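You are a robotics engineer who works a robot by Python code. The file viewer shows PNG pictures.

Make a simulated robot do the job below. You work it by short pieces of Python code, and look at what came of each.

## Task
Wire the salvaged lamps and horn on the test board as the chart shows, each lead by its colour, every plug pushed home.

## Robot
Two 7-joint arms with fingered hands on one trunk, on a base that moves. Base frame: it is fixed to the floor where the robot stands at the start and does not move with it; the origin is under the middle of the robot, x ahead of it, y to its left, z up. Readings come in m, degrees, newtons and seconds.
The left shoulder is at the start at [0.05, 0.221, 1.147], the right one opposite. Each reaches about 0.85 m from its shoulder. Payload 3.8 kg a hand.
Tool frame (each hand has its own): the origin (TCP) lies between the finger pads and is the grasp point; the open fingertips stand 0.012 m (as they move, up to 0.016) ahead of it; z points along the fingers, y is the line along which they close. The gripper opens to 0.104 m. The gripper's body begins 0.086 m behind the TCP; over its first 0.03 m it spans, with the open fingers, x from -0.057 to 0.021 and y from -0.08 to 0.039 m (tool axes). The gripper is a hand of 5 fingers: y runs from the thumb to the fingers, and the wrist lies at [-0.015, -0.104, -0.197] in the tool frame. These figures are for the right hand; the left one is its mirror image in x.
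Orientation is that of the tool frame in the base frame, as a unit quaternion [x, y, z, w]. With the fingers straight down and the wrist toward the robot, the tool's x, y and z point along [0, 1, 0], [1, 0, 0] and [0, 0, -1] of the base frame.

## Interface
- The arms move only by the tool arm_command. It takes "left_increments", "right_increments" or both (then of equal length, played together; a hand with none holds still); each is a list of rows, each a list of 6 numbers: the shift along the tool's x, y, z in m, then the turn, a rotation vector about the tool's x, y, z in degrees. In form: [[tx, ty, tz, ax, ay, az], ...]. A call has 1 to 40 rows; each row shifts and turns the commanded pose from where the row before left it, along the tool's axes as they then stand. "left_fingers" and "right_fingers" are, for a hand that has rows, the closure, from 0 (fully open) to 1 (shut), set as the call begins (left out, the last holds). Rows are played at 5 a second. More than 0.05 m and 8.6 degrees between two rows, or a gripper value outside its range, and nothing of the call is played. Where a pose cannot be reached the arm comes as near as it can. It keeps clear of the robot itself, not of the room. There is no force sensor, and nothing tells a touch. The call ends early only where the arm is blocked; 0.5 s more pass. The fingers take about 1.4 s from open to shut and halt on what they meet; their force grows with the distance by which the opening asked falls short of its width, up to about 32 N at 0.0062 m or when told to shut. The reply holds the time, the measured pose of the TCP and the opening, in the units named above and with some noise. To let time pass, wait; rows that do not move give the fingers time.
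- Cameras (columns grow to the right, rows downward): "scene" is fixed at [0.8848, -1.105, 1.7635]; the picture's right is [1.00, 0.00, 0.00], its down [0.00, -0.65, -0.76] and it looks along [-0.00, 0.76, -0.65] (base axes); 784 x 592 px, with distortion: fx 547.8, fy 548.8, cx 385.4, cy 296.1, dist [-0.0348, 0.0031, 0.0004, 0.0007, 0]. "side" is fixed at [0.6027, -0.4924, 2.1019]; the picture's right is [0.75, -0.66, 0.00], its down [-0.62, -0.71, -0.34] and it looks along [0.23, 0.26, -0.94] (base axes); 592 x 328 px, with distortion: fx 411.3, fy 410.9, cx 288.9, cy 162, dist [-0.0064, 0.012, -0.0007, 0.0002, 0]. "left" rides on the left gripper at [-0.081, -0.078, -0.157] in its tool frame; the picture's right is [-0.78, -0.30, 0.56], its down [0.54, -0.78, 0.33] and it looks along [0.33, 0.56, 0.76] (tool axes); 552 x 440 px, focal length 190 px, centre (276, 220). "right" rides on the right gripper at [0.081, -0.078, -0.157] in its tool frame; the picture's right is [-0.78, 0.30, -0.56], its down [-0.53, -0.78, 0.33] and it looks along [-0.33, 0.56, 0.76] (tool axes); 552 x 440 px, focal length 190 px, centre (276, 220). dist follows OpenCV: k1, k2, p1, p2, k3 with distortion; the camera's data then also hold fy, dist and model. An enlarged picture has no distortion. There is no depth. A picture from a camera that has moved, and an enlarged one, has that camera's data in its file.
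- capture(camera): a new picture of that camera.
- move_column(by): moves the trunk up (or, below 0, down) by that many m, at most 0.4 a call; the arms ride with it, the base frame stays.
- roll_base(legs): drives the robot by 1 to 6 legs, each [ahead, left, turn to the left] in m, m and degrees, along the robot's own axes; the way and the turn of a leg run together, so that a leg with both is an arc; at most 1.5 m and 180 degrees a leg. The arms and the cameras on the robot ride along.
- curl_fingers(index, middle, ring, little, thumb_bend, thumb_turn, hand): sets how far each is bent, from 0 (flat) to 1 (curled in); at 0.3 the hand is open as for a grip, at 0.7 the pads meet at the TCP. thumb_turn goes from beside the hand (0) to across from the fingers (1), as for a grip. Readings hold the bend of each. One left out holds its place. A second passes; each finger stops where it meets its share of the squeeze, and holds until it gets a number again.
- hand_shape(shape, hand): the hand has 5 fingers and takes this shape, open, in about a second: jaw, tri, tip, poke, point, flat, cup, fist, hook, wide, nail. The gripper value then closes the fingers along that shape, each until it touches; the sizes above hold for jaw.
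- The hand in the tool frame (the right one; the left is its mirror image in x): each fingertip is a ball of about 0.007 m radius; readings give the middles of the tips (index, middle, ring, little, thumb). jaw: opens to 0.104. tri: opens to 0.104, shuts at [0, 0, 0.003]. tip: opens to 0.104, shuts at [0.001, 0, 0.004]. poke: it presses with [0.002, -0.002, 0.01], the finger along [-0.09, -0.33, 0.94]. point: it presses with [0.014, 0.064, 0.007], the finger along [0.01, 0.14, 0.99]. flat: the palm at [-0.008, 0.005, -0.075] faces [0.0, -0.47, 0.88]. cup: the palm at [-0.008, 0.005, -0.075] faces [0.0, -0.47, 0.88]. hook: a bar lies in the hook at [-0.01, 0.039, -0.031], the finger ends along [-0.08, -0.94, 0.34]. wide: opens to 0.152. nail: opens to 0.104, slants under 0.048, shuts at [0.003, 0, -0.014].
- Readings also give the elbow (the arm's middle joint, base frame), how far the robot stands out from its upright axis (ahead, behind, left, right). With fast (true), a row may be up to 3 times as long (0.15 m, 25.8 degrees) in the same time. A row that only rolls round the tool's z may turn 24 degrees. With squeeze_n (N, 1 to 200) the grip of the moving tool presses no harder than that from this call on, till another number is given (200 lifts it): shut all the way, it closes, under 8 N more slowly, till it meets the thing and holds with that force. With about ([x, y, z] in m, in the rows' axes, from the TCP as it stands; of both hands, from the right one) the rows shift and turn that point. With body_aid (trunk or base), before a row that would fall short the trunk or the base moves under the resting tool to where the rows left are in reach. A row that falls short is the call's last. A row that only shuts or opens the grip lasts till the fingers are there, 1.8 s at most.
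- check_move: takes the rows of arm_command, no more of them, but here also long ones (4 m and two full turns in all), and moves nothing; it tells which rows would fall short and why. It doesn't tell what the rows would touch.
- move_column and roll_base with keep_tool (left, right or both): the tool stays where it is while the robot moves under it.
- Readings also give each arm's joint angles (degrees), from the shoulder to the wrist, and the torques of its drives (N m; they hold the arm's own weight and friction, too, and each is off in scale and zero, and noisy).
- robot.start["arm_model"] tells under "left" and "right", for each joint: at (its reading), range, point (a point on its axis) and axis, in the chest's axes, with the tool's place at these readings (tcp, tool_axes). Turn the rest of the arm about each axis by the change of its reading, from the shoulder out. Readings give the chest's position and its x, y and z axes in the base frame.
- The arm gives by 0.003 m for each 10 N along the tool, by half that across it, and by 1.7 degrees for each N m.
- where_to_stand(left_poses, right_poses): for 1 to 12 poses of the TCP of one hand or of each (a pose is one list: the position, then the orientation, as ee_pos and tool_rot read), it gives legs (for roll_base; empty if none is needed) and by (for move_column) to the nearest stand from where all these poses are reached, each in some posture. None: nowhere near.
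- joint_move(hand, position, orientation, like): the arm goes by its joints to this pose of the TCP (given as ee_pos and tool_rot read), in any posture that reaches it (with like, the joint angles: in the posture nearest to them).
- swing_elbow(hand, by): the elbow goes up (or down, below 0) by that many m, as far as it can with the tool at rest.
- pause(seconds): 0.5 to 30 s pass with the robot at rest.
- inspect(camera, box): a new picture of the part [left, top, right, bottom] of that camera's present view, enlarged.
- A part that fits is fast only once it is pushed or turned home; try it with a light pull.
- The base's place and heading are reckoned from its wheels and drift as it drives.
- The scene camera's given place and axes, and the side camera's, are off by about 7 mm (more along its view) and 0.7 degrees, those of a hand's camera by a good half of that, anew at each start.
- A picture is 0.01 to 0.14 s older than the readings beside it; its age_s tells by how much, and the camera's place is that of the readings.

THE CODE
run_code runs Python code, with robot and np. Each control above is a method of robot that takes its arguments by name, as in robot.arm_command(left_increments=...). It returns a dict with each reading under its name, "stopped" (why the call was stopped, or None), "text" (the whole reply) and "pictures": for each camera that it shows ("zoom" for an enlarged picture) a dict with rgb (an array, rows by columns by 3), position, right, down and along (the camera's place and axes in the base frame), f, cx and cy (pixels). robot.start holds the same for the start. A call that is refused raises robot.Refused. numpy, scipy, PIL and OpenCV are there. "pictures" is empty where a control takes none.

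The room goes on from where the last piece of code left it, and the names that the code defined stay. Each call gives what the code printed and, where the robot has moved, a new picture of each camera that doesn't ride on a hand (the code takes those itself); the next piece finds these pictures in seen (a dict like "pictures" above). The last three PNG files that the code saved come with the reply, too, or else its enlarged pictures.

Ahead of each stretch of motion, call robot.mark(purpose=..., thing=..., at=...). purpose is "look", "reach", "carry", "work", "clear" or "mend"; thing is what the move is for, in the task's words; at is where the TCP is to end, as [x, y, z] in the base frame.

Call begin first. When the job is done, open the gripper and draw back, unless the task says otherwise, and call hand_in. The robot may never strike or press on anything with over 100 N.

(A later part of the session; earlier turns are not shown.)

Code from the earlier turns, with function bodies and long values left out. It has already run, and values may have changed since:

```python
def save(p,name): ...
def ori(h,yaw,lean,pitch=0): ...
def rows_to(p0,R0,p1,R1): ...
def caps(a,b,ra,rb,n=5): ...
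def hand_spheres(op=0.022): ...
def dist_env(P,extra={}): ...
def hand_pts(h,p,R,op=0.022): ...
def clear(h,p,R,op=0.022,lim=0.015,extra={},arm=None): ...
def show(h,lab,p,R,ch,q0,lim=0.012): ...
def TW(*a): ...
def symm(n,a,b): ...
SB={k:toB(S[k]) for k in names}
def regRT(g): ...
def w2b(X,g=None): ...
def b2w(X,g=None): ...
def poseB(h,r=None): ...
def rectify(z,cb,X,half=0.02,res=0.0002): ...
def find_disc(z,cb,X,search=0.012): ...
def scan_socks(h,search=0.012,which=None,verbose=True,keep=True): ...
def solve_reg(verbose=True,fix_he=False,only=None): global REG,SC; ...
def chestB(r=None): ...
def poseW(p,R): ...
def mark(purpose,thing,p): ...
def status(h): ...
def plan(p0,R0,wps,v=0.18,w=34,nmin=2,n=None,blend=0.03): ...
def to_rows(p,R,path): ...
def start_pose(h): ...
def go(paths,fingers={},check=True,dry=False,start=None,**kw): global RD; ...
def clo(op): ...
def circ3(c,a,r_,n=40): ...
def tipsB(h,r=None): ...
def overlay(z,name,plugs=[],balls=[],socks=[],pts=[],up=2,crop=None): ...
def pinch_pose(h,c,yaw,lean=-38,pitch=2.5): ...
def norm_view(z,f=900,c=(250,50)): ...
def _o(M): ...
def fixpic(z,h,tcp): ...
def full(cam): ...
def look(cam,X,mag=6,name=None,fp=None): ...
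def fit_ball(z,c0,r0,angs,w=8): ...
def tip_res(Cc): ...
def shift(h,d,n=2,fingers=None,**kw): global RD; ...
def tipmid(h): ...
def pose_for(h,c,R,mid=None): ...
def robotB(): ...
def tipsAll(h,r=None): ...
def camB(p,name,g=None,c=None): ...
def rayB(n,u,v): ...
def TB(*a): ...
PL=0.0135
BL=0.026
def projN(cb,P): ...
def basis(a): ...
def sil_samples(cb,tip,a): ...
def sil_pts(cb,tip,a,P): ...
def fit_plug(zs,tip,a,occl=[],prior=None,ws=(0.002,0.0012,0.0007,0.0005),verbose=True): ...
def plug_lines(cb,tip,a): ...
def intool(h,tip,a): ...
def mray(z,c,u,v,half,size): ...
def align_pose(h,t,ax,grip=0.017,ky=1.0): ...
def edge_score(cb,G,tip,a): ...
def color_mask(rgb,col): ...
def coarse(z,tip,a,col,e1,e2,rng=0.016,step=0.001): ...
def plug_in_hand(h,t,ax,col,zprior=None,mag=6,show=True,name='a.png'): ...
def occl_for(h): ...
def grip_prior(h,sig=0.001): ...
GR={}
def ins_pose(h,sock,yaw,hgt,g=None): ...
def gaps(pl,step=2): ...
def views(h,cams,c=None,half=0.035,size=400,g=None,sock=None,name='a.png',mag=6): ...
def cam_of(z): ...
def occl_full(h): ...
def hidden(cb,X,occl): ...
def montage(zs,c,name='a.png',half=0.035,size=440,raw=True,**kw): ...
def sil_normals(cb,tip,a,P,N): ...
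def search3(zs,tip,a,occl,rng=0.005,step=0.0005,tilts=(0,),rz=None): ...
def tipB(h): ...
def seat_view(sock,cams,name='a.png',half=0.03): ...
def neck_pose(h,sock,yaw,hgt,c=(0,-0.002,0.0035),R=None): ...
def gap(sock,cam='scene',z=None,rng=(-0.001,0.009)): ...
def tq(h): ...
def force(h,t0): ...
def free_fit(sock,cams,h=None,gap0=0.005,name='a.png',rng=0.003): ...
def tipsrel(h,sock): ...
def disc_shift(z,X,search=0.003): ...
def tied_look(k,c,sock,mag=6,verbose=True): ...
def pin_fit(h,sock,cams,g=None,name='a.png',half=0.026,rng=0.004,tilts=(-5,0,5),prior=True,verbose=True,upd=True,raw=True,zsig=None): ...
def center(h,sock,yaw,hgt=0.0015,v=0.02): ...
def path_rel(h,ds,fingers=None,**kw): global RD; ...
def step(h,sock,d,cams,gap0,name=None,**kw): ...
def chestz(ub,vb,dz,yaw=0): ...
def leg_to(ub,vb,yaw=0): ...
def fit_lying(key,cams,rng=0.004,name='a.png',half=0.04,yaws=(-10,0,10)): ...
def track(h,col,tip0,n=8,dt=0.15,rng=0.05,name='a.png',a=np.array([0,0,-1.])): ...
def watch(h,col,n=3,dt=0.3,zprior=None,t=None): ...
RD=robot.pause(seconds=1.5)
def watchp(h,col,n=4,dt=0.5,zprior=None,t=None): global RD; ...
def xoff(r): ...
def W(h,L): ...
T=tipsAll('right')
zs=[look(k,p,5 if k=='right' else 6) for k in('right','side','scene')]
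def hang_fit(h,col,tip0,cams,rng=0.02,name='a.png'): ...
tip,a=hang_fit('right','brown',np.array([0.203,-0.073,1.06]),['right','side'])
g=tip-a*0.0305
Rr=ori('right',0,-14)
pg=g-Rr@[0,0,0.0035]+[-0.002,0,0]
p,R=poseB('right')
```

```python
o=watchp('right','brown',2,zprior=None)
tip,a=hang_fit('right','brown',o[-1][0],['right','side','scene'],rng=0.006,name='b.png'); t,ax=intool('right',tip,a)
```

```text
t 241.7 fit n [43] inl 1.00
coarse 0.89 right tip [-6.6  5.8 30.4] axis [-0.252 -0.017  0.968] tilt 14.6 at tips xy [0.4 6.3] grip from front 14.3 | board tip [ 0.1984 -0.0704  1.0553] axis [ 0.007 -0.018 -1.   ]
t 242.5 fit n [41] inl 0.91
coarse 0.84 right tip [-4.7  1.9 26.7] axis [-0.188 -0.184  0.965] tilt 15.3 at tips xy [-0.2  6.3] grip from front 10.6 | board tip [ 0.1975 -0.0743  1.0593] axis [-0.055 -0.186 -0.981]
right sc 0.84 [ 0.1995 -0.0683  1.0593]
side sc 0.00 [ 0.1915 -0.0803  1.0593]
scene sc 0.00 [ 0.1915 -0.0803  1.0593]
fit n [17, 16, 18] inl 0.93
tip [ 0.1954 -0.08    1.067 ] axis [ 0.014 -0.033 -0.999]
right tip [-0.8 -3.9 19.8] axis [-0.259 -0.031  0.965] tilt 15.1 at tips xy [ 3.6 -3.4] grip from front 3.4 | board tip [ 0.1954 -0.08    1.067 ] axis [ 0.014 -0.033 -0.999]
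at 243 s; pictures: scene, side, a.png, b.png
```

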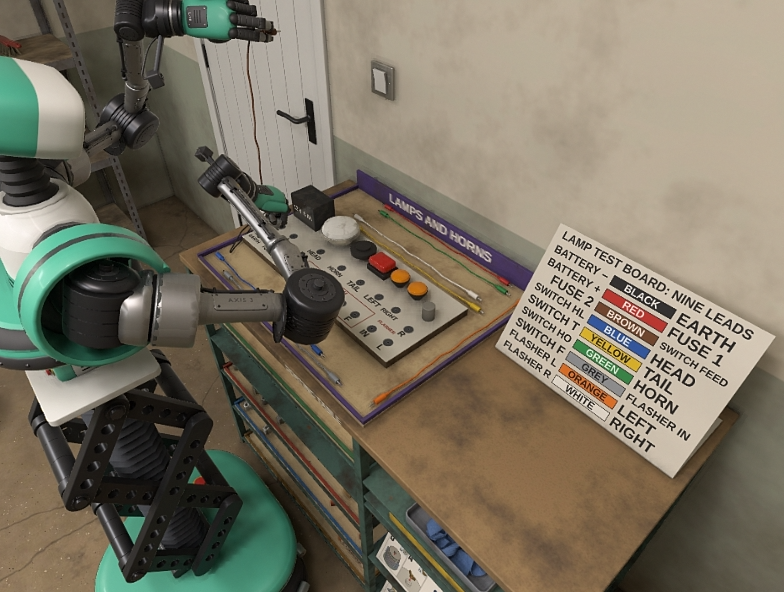

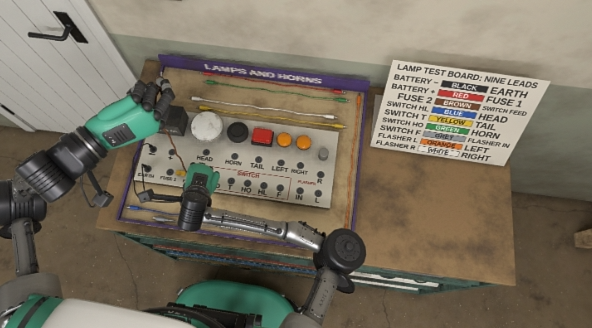

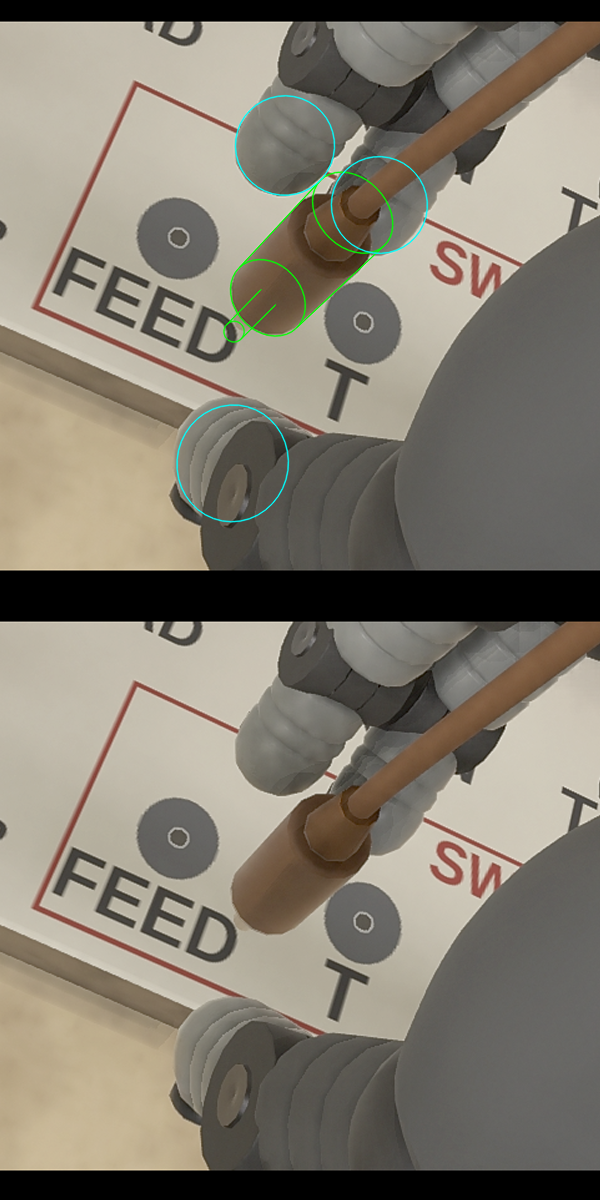

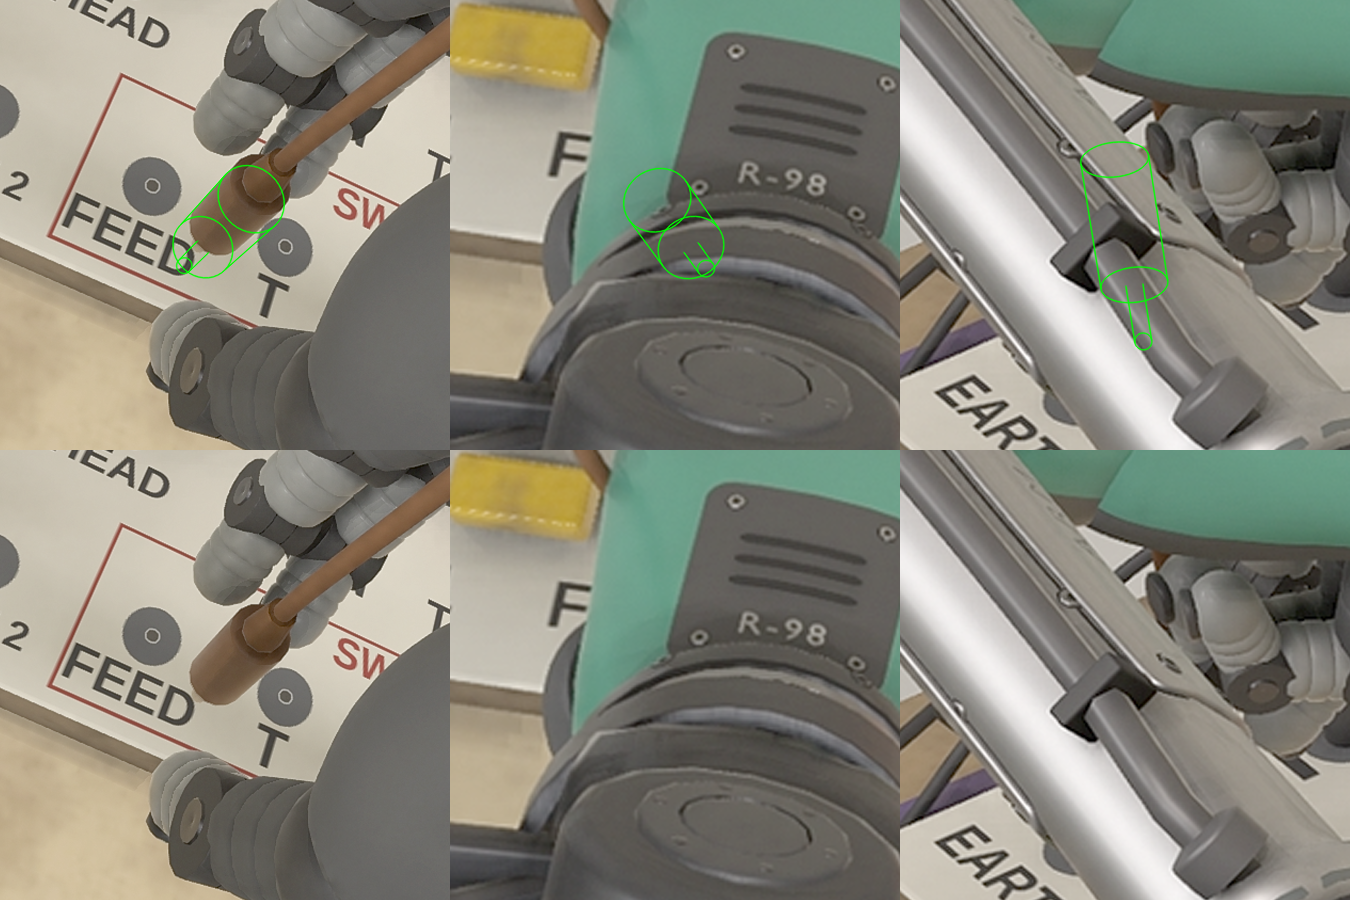

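```python
shift('right',[0,0,0.0012],n=1,fingers=1,squeeze_n=6)
shift('right',[0,0,0],n=1,fingers=1)
status('right'); print(RD['right_fingertips'])
GR['right']=(np.array([-0.003,-0.002,0.033]),np.array([-0.12,0,0.993]))
p,R=poseB('right'); T=tipsAll('right'); z=look('right',p,6); montage([z],p,half=0.04,size=600,plugs=[tipB('right')],balls=[T[0],T[1],T[4]])
```

```text
right p [ 0.1998 -0.0773  1.0875] q [69.6, 24.1, -71.8, 119.7, 39.2, -92.4, 88.3] elb [ 0.579 -0.211  1.184] op 0.0046 tips [0.0084, 0.0111, 0.0041] [-0.0004, -0.0087, 0.0022] stop None
[[0.0084, 0.0111, 0.0041], [-0.0089, 0.0067, 0.0033], [-0.0253, -0.0071, -0.0578], [-0.0356, -0.0085, -0.0634], [-0.0004, -0.0087, 0.0022]]
at 248 s; pictures: scene, side, a.png
```

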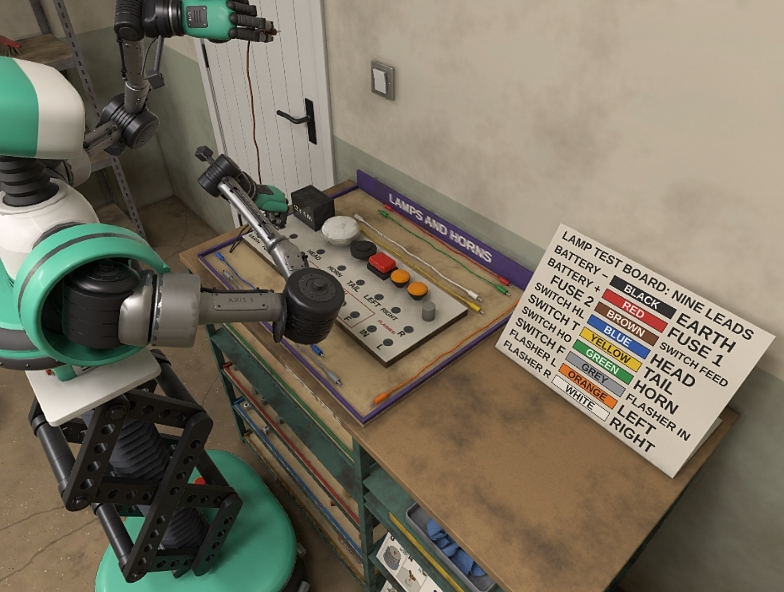

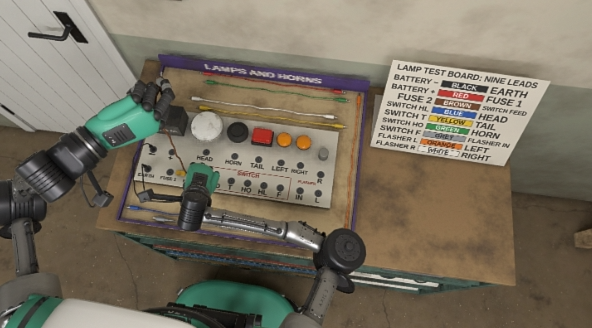

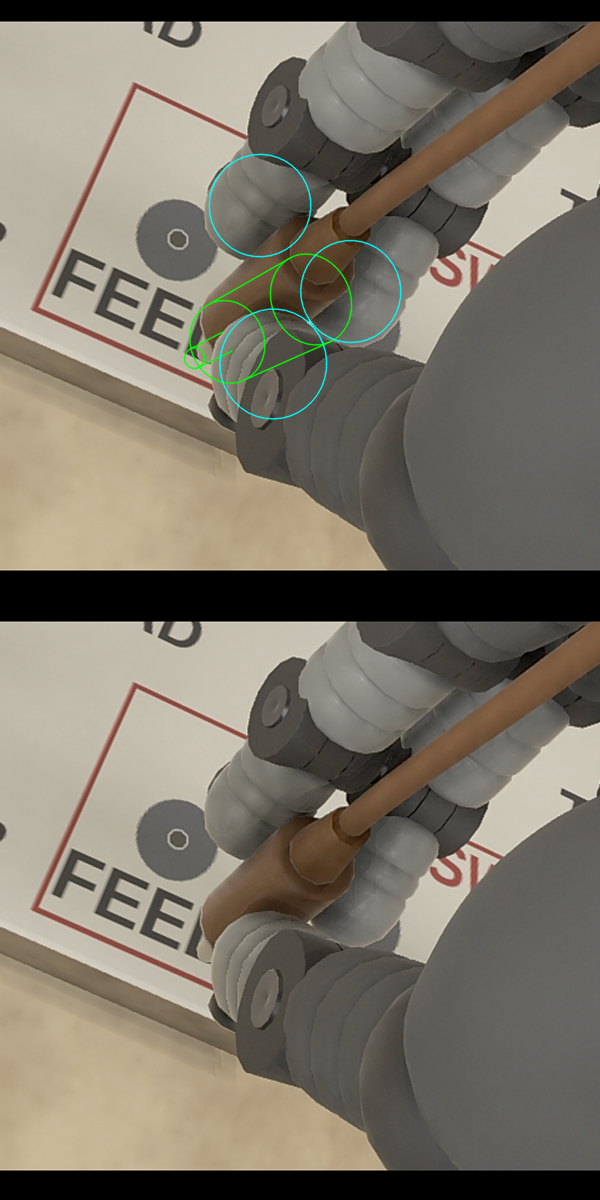

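```python
GR['right']=(np.array([-0.003,0.002,0.033]),np.array([-0.15,0,0.989]))
ph,Rh=ins_pose('left','FUSE2',0,0.012)
wl=W('left',[((0.12,-0.02,1.39),(-55,48,10)),((0.08,-0.015,1.22),(-20,15,3))])+[(ph+[-0.012,0,0.09],Rh),(ph,Rh)]
wr=W('right',[((0.30,-0.06,1.12),(0,-16,0)),((0.38,-0.02,1.09),(0,-22,0)),((0.39,0.0,1.04),(0,-25,0))])
pl=go({'left':wl,'right':wr},v=0.17,w=34,blend=0.05,dry=True); gaps(pl,2)
print(clear('left',*ins_pose('left','FUSE2',0,-PL),op=0.006,lim=0.02))
```

```text
CHECK 22 every row is in reach
left 
0.39/0.112 0.36/0.111 0.33/0.113 0.31/0.108 0.28/0.094 0.28/0.094 0.28/0.107 0.27/0.111 0.26/0.123 0.26/0.136 0.26/0.147 0.26/0.149 
[(10, 'idxtip', 'board'), (11, 'thtip', 'board'), (13, 'thtip', 'fuse'), (14, 'idxtip', 'fuse')]
at 251 s; pictures: scene, side
```

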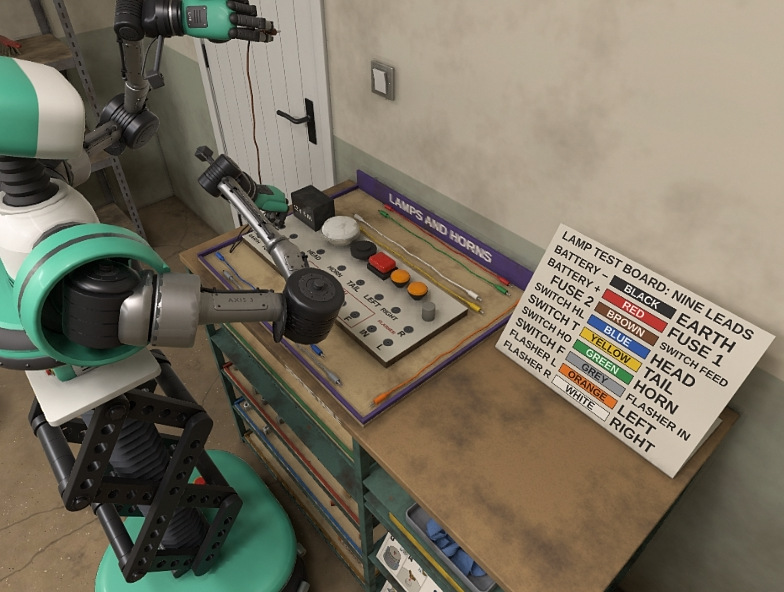

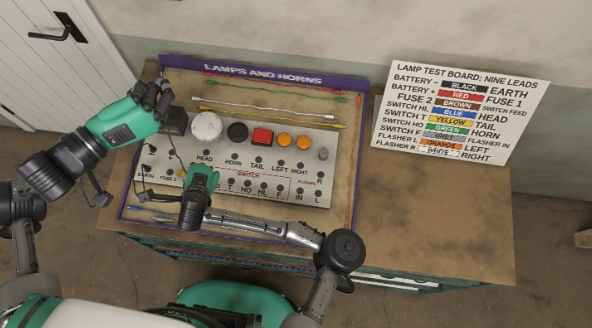

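```python
mark('carry','brown lead, plug to FUSE 2',ph)
ok=go({'left':wl,'right':wr},v=0.17,w=34,blend=0.05,squeeze_n=8)
status('left');status('right'); print(RD['left_fingertips'],RD['right_fingertips'])
tip,a,zs=pin_fit('left','FUSE2',['left','right','scene'],rng=0.005,tilts=(-8,-4,0,4,8))
z=full('right'); save(z,'b.png')
```

```text
left p [0.1364 0.0023 0.9628] q [34.2, 40.5, -44.4, 113.3, 27.2, -77.0, 51.9] elb [-0.133 -0.324  1.092] op 0.0023 tips [-0.0086, 0.005, 0.0041] [0.0001, -0.0096, 0.0037] stop None
right p [0.3897 0.0013 1.041 ] q [54.5, 60.2, -59.4, 117.8, 54.2, -56.1, 65.2] elb [ 0.727 -0.327  1.189] op 0.0016 tips [0.01, 0.01, 0.004] [0.0006, -0.0077, 0.0034] stop None
[[-0.0086, 0.005, 0.0041], [0.0088, 0.0091, 0.0054], [0.025, -0.0053, -0.0644], [0.0366, -0.0046, -0.0714], [0.0001, -0.0096, 0.0037]] [[0.01, 0.01, 0.004], [-0.0088, 0.004, 0.0022], [-0.0252, -0.0046, -0.0647], [-0.0382, -0.0051, -0.0702], [0.0006, -0.0077, 0.0034]]
left [-1.  -0.7] 82; right [-0.1  0.9] 90; fit n [10, 22, 25] inl 0.81
left tip [ 4.8 -1.  35.7] axis [ 0.061 -0.105  0.993] tilt 7.0 at tips xy [2.8 2.4] grip from front 18.9 | board tip [0.135  0.0013 0.9268] axis [ 0.032 -0.107 -0.994]
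  pin - socket (mm) [-3.85  1.4  12.15] lean (u,v) [-1.8  6.1]
at 256 s; pictures: scene, side, a.png, b.png
```

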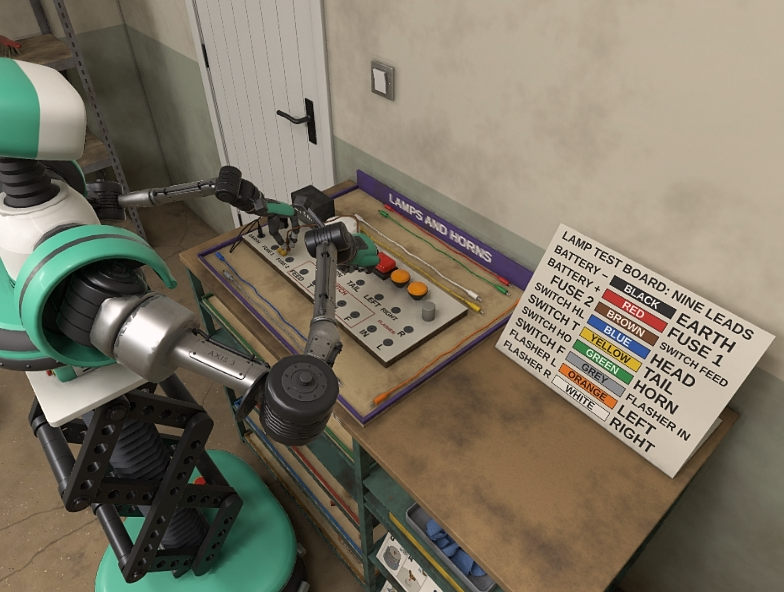

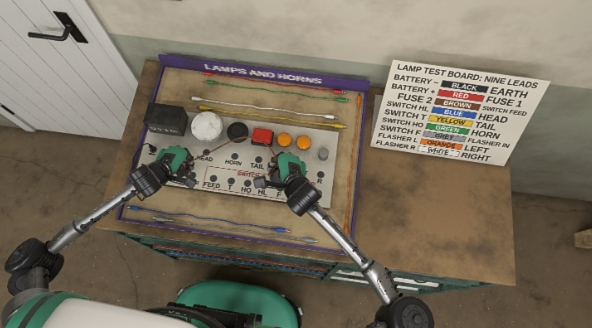

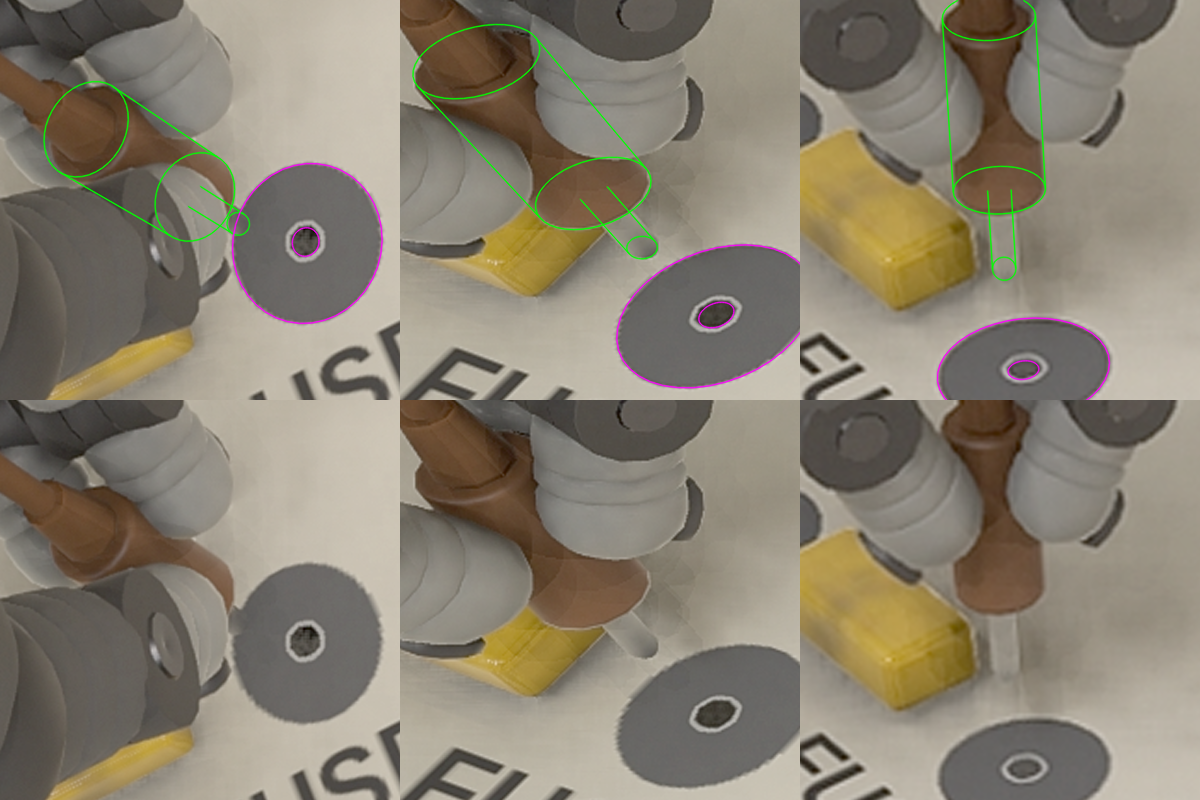

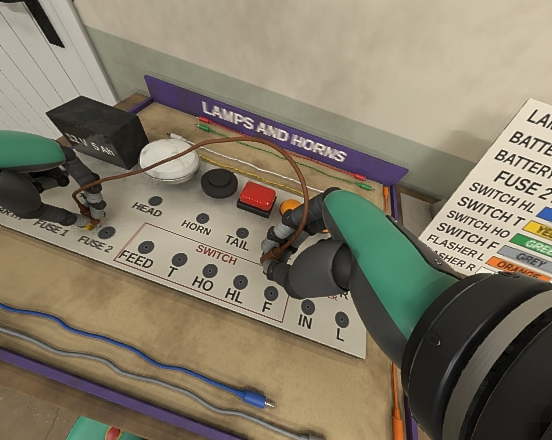

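```python
center('left','FUSE2',0,0.002)
tip,a,zs=pin_fit('left','FUSE2',['left','right','scene'],rng=0.0015,tilts=(-2,0,2))
```

```text
by readings [-1.24 -0.7   0.31]
left [ 0.4 -0.2] 58; right [-0.1  1. ] 76; fit n [16, 20, 18] inl 0.85
left tip [ 1.8 -2.  34.4] axis [-0.005 -0.127  0.992] tilt 7.3 at tips xy [2. 2.] grip from front 17.6 | board tip [ 0.1405 -0.002   0.9163] axis [ 0.07  -0.017 -0.997]
  pin - socket (mm) [ 1.68 -1.84  1.69] lean (u,v) [-4.  1.]
at 257 s; pictures: scene, side, a.png
```

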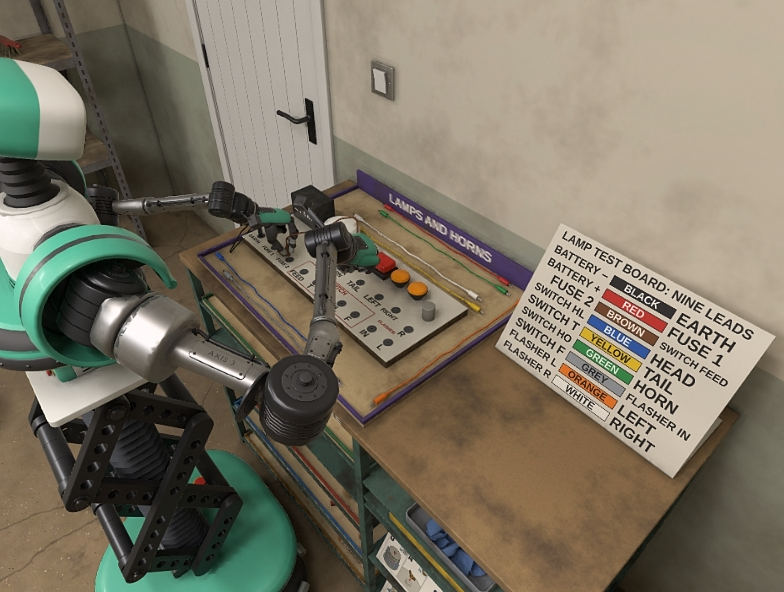

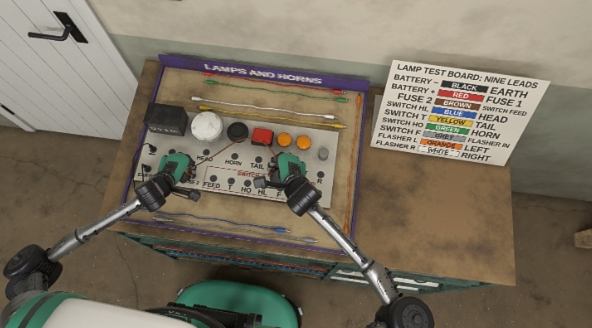

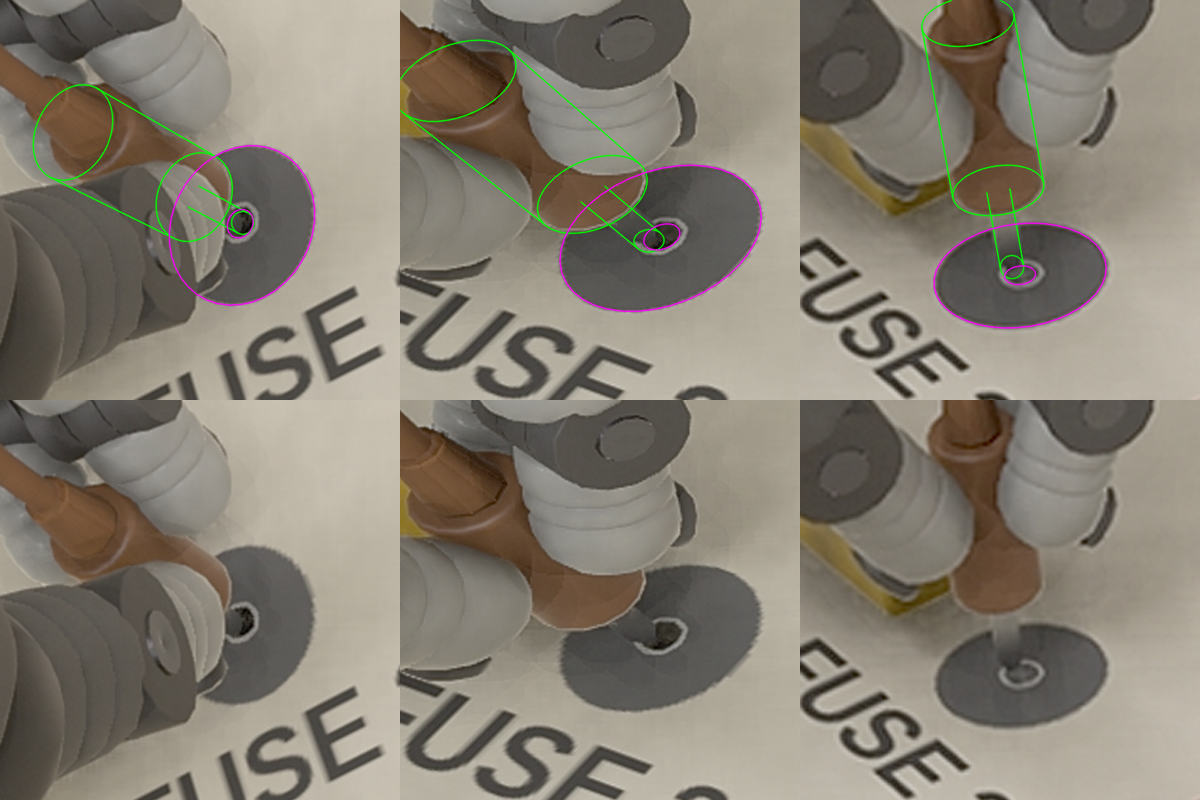

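```python
def refit(h,sock,zs,g,name='a.png',rng=0.002,half=0.016,zsig=0.0004):
    p,R=poseB(h); t,ax=g; tip,a=p+R@t,R@ax; a=a/np.linalg.norm(a); a0=a.copy(); z0=tip[2]
    OC=[np.r_[o[:3],o[3]-0.001] for o in occl_full(h)]
    tip,a,sc=search3(zs,tip,a,OC,rng,step=0.00025,tilts=(0,),rz=0.001)
    tip,a=fit_plug(zs,tip,a,occl=OC,prior=lambda tt,aa:np.r_[(aa-a0)/0.002,(tt[2]-z0)/zsig],ws=(0.0006,0.0004,0.0004))
    e=tip-SB[sock]; print('  pin - socket (mm)',(e*1e3).round(2),'lean (u,v)',np.degrees(-a[:2]).round(1),'in tool',(R.T@(tip-p)*1e3).round(1))
    if name: montage(zs,tip-a*0.008,name=name,half=half,size=min(450,1400//len(zs)),plugs=[(tip,a)],socks=[SB[sock]])
    return tip,a
g1=(np.array([4.8,-1.,35.7])*1e-3,np.array([0.061,-0.105,0.993]))
tip,a=refit('left','FUSE2',zs,g1)
```

```text
fit n [12, 15, 24] inl 0.80
  pin - socket (mm) [ 0.33 -1.29  1.32] lean (u,v) [-0.2 -0.3] in tool [ 3.2 -1.5 34.7]
at 257 s; pictures: a.png
```

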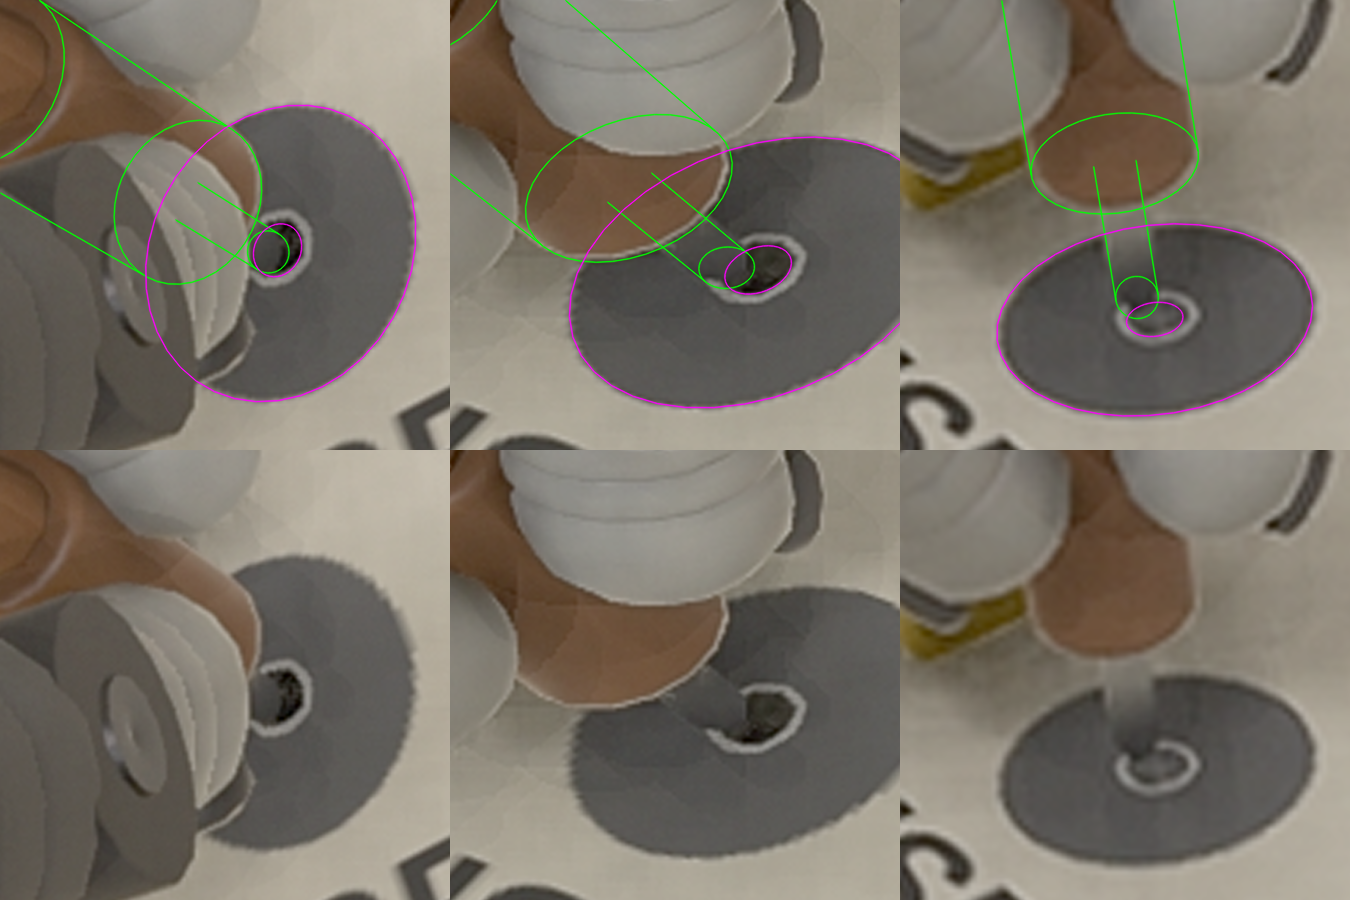

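```python
mark('work','brown lead, plug into FUSE 2',ins_pose('left','FUSE2',0,-PL,g1)[0])
GR['left']=g1; T0=tq('left')
path_rel('left',[[-0.0001,0.0012,-0.0002],[0,0,-0.002],[0,0,-0.003],[0,0,-0.003]])
F=force('left',T0); print('F',F.round(1),tipsrel('left','FUSE2'))
g,a=free_fit('FUSE2',['right','scene'],'left',gap0=0.009,name='a.png')
```

```text
F [-1.7 -1.3  4.7] [[12.5, 4.0, 29.0], [-5.5, 6.2, 27.2], [3.6, -12.0, 26.6]]
right shift [-0.0279  0.9431  0.    ] 58
fit n [11, 14] inl 1.00
FUSE2 gap 8.6 mm lean (u,v) deg [ 3.  -0.3]
at 259 s; pictures: scene, side, a.png
```

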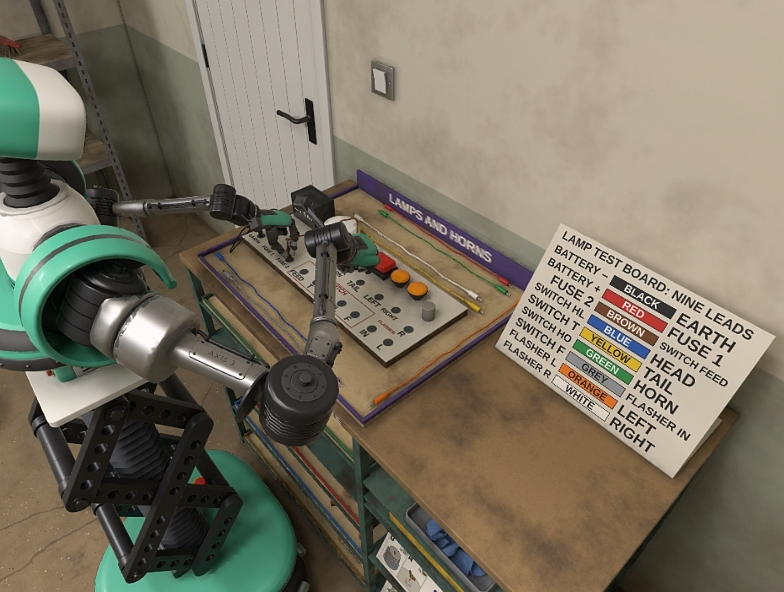

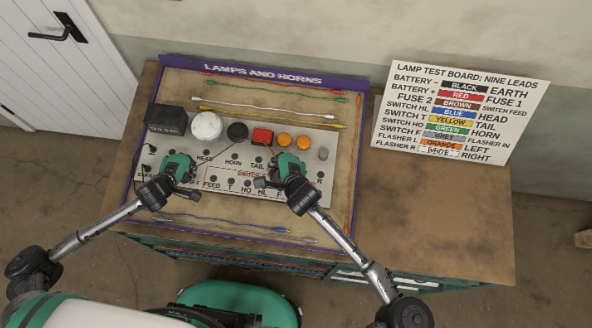

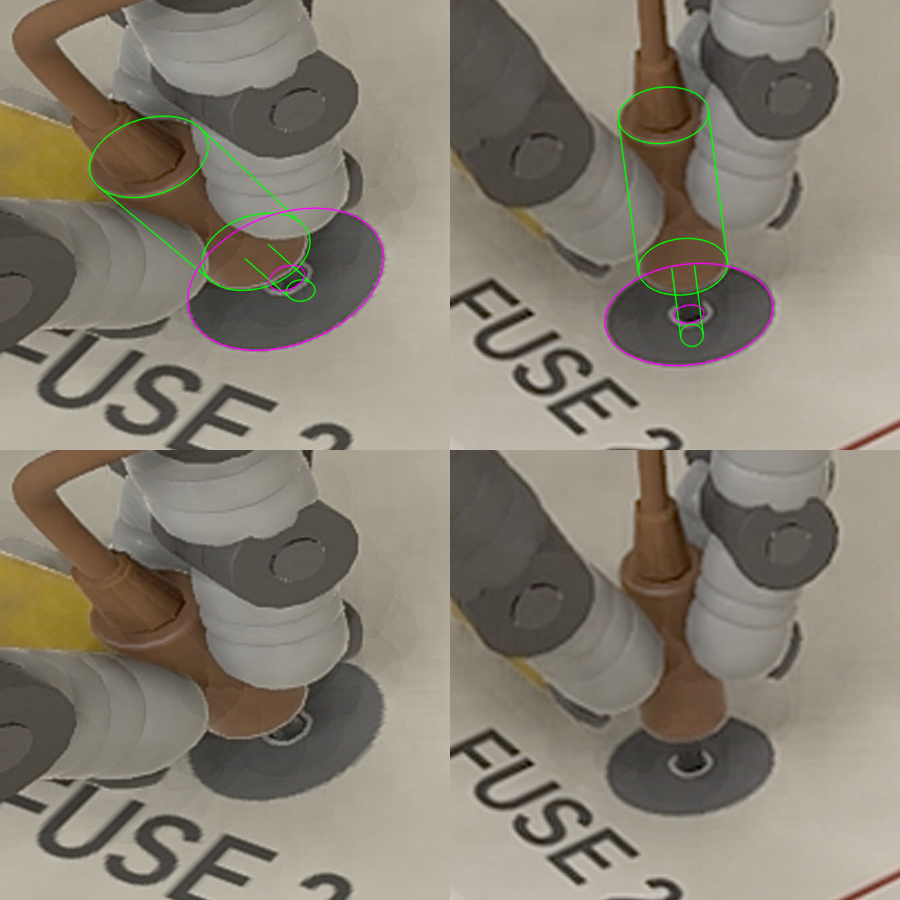

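```python
def press(h,sock,cams,g,a,F,name='a.png',steps=(0.007,0.006,0.003,0.002)):
    for i,dz in enumerate(steps):
        lat=np.clip(F[:2]*0.0003+a[:2]*0.008,-0.0015,0.0015)
        dz=min(dz,g+0.0045 if i==0 else g*1.3+0.002)
        print('cmd',(np.r_[lat,-dz]*1e3).round(1),end=' ')
        g,a,F=step(h,sock,np.r_[lat,-dz],cams,max(g-dz*0.6,0.0005),name=name,**(dict(fingers=1,squeeze_n=10) if i==0 else {}))
        if g<0.0006 and F[2]>11 or F[2]>17 or np.degrees(np.linalg.norm(a[:2]))>8: break
    return g,a,F
g,a,F=press('left','FUSE2',['right','scene'],g,a,F)
```

```text
cmd [-0.9 -0.4 -7. ] moved [-0.3  0.5 -5.7] F [-1.1 -2.6  9.4] [[11.6, -1.0, 24.9], [-5.0, 8.4, 22.0], [3.6, -8.5, 23.2]]
right shift [-0.9335  0.6488  0.    ] 53
fit n [10, 11] inl 1.00
FUSE2 gap 5.2 mm lean (u,v) deg [2.4 2. ]
cmd [-0.6 -1.1 -6. ] moved [ 0.  -0.3 -2.8] F [-0.2 -2.3 14.5] [[11.6, -1.3, 22.1], [-5.0, 8.1, 19.3], [3.7, -8.8, 20.4]]
right shift [-0.899   0.6501  0.    ] 50
fit n [10, 11] inl 1.00
FUSE2 gap 3.3 mm lean (u,v) deg [-0.1  3. ]
cmd [-0.  -1.1 -3. ] moved [-1.7 -1.4 -4. ] F [-1.7 -1.1 14.1] [[9.9, -2.7, 18.1], [-6.7, 6.7, 15.3], [2.0, -10.2, 16.4]]
fit n [5, 4] inl 1.00
FUSE2 gap 0.4 mm lean (u,v) deg [3.  2.2]
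at 262 s; pictures: scene, side, a.png
```

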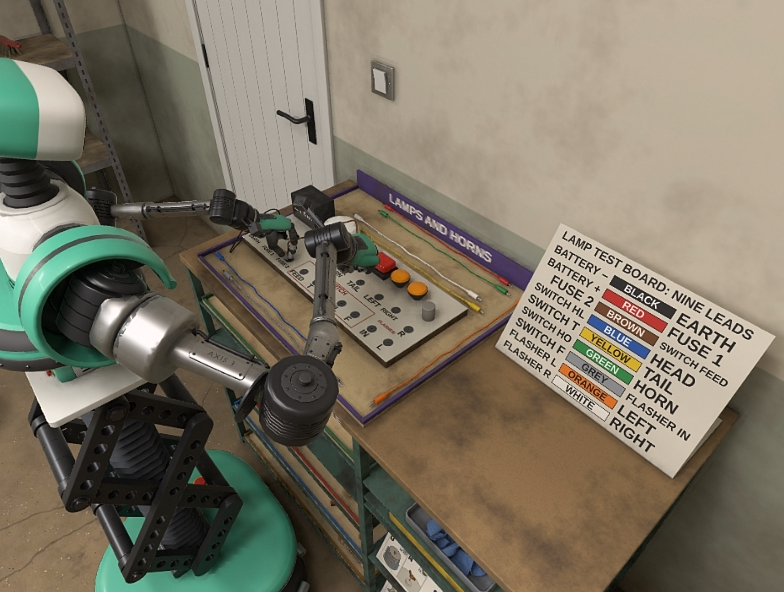

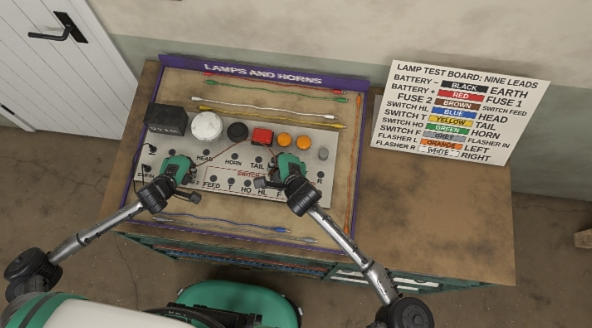

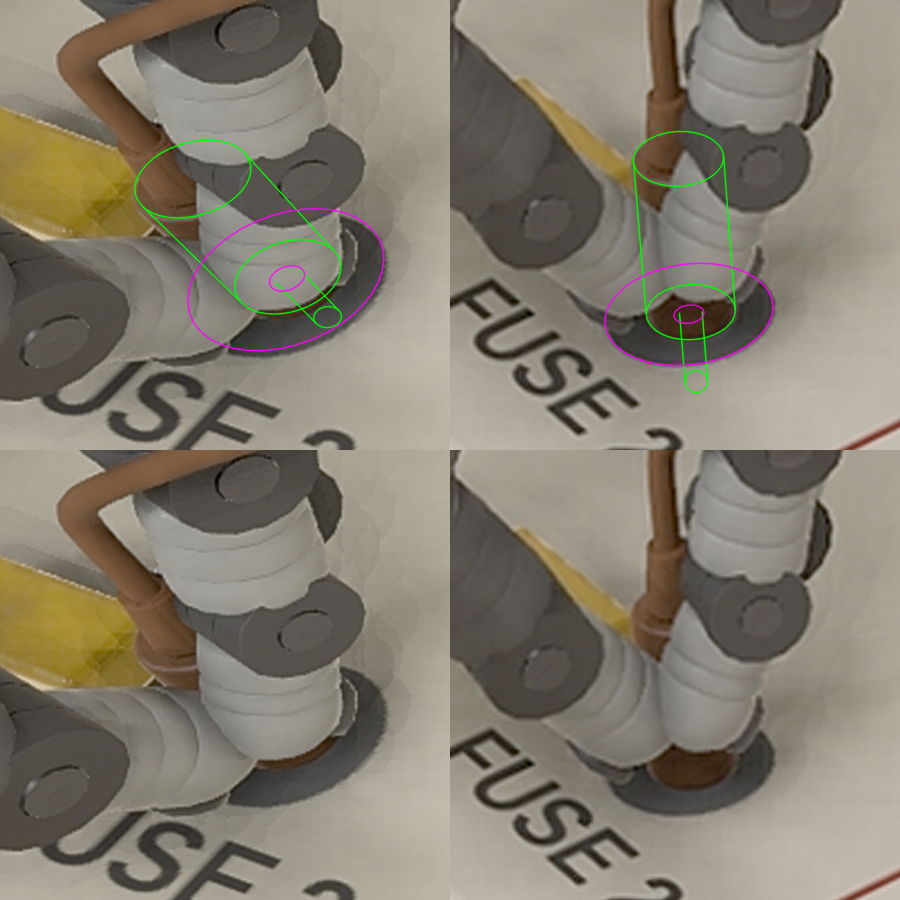

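```python
p0=poseB('left')[0]
shift('left',[-0.0004,-0.0003,-0.002],n=2); F=force('left',T0); print('moved',((poseB('left')[0]-p0)*1e3).round(1),'F',F.round(1),tipsrel('left','FUSE2'))
zs0=[look(k,SB['FUSE2']+[0,0,0.015],6) for k in('right','scene')]
up=F[2]*0.00055+0.0028
shift('left',[0.0006,0.0008,up],n=3,fingers=1,squeeze_n=6); F=force('left',T0); print('up',up,'F',F.round(1),tipsrel('left','FUSE2'))
zs1=[look(k,SB['FUSE2']+[0,0,0.015],6) for k in('right','scene')]
X=SB['FUSE2']; montage(zs0+zs1,X+[0,0,0.015],half=0.03,size=350,plugs=[(X-[0,0,PL],np.array([0,0,-1.]))])
```

```text
moved [ 0.3 -0.6 -0.4] F [ 1.1  0.1 15. ] [[10.2, -3.4, 17.7], [-7.2, 6.5, 13.9], [1.9, -10.3, 16.9]]
up 0.011034401046854431 F [-1.9 -2.5 -5.3] [[8.6, -1.4, 17.9], [-9.5, 6.1, 15.5], [1.4, -11.1, 17.8]]
at 264 s; pictures: scene, side, a.png
```

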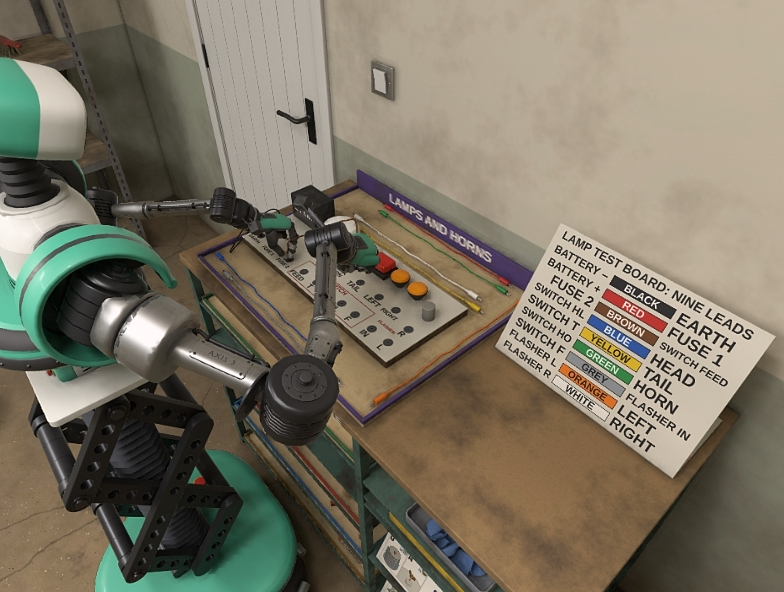

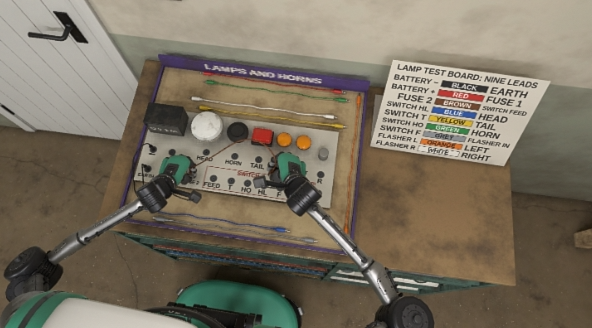

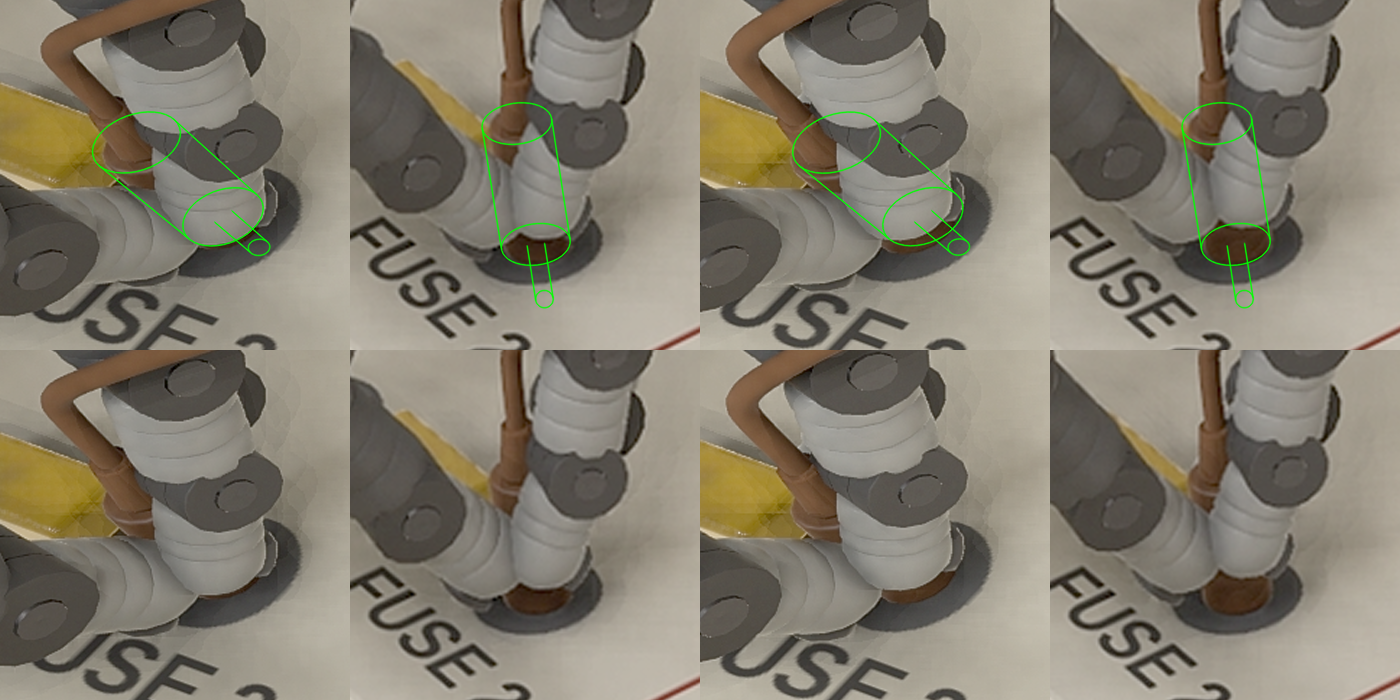

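```python
pw=np.array([-0.03,0.0,1.06])
mark('clear','brown lead, plug in FUSE 2',pw)
shift('left',[0,0,-0.001],n=1,fingers=clo(0.028))
shift('left',[0,0,0],n=1,fingers=clo(0.028)) if RD['left_opening']<0.022 else None
p,R=poseB('left')
wl=[(p+[-0.003,0,0.045],R),(p+[-0.06,0,0.11],ori('left',0,-15)),(pw,ori('left',0,-25))]
ph,Rh=ins_pose('right','FEED',45,0.012)
wr=W('right',[((0.33,-0.02,1.06),(15,-20,0))])+[(ph+[0.015,-0.003,0.06],Rh),(ph,Rh)]
pl=go({'left':wl,'right':wr},v=0.12,w=30,blend=0.03,dry=True); gaps(pl,2)
print(clear('right',*ins_pose('right','FEED',45,-PL),op=0.006,lim=0.03,extra={'p':(0.139,0,0.007,0.955)}))
```

```text
CHECK 13 every row is in reach
left 
0.27/0.158 0.23/0.124 0.20/0.102 0.19/0.112 0.20/0.144 0.24/0.185 0.26/0.197 0.26/0.197 
[(9, 'idxtip', 'board'), (10, 'thtip', 'board'), (23, 'idx', 'board'), (27, 'th', 'board')]
at 264 s; pictures: scene, side
```

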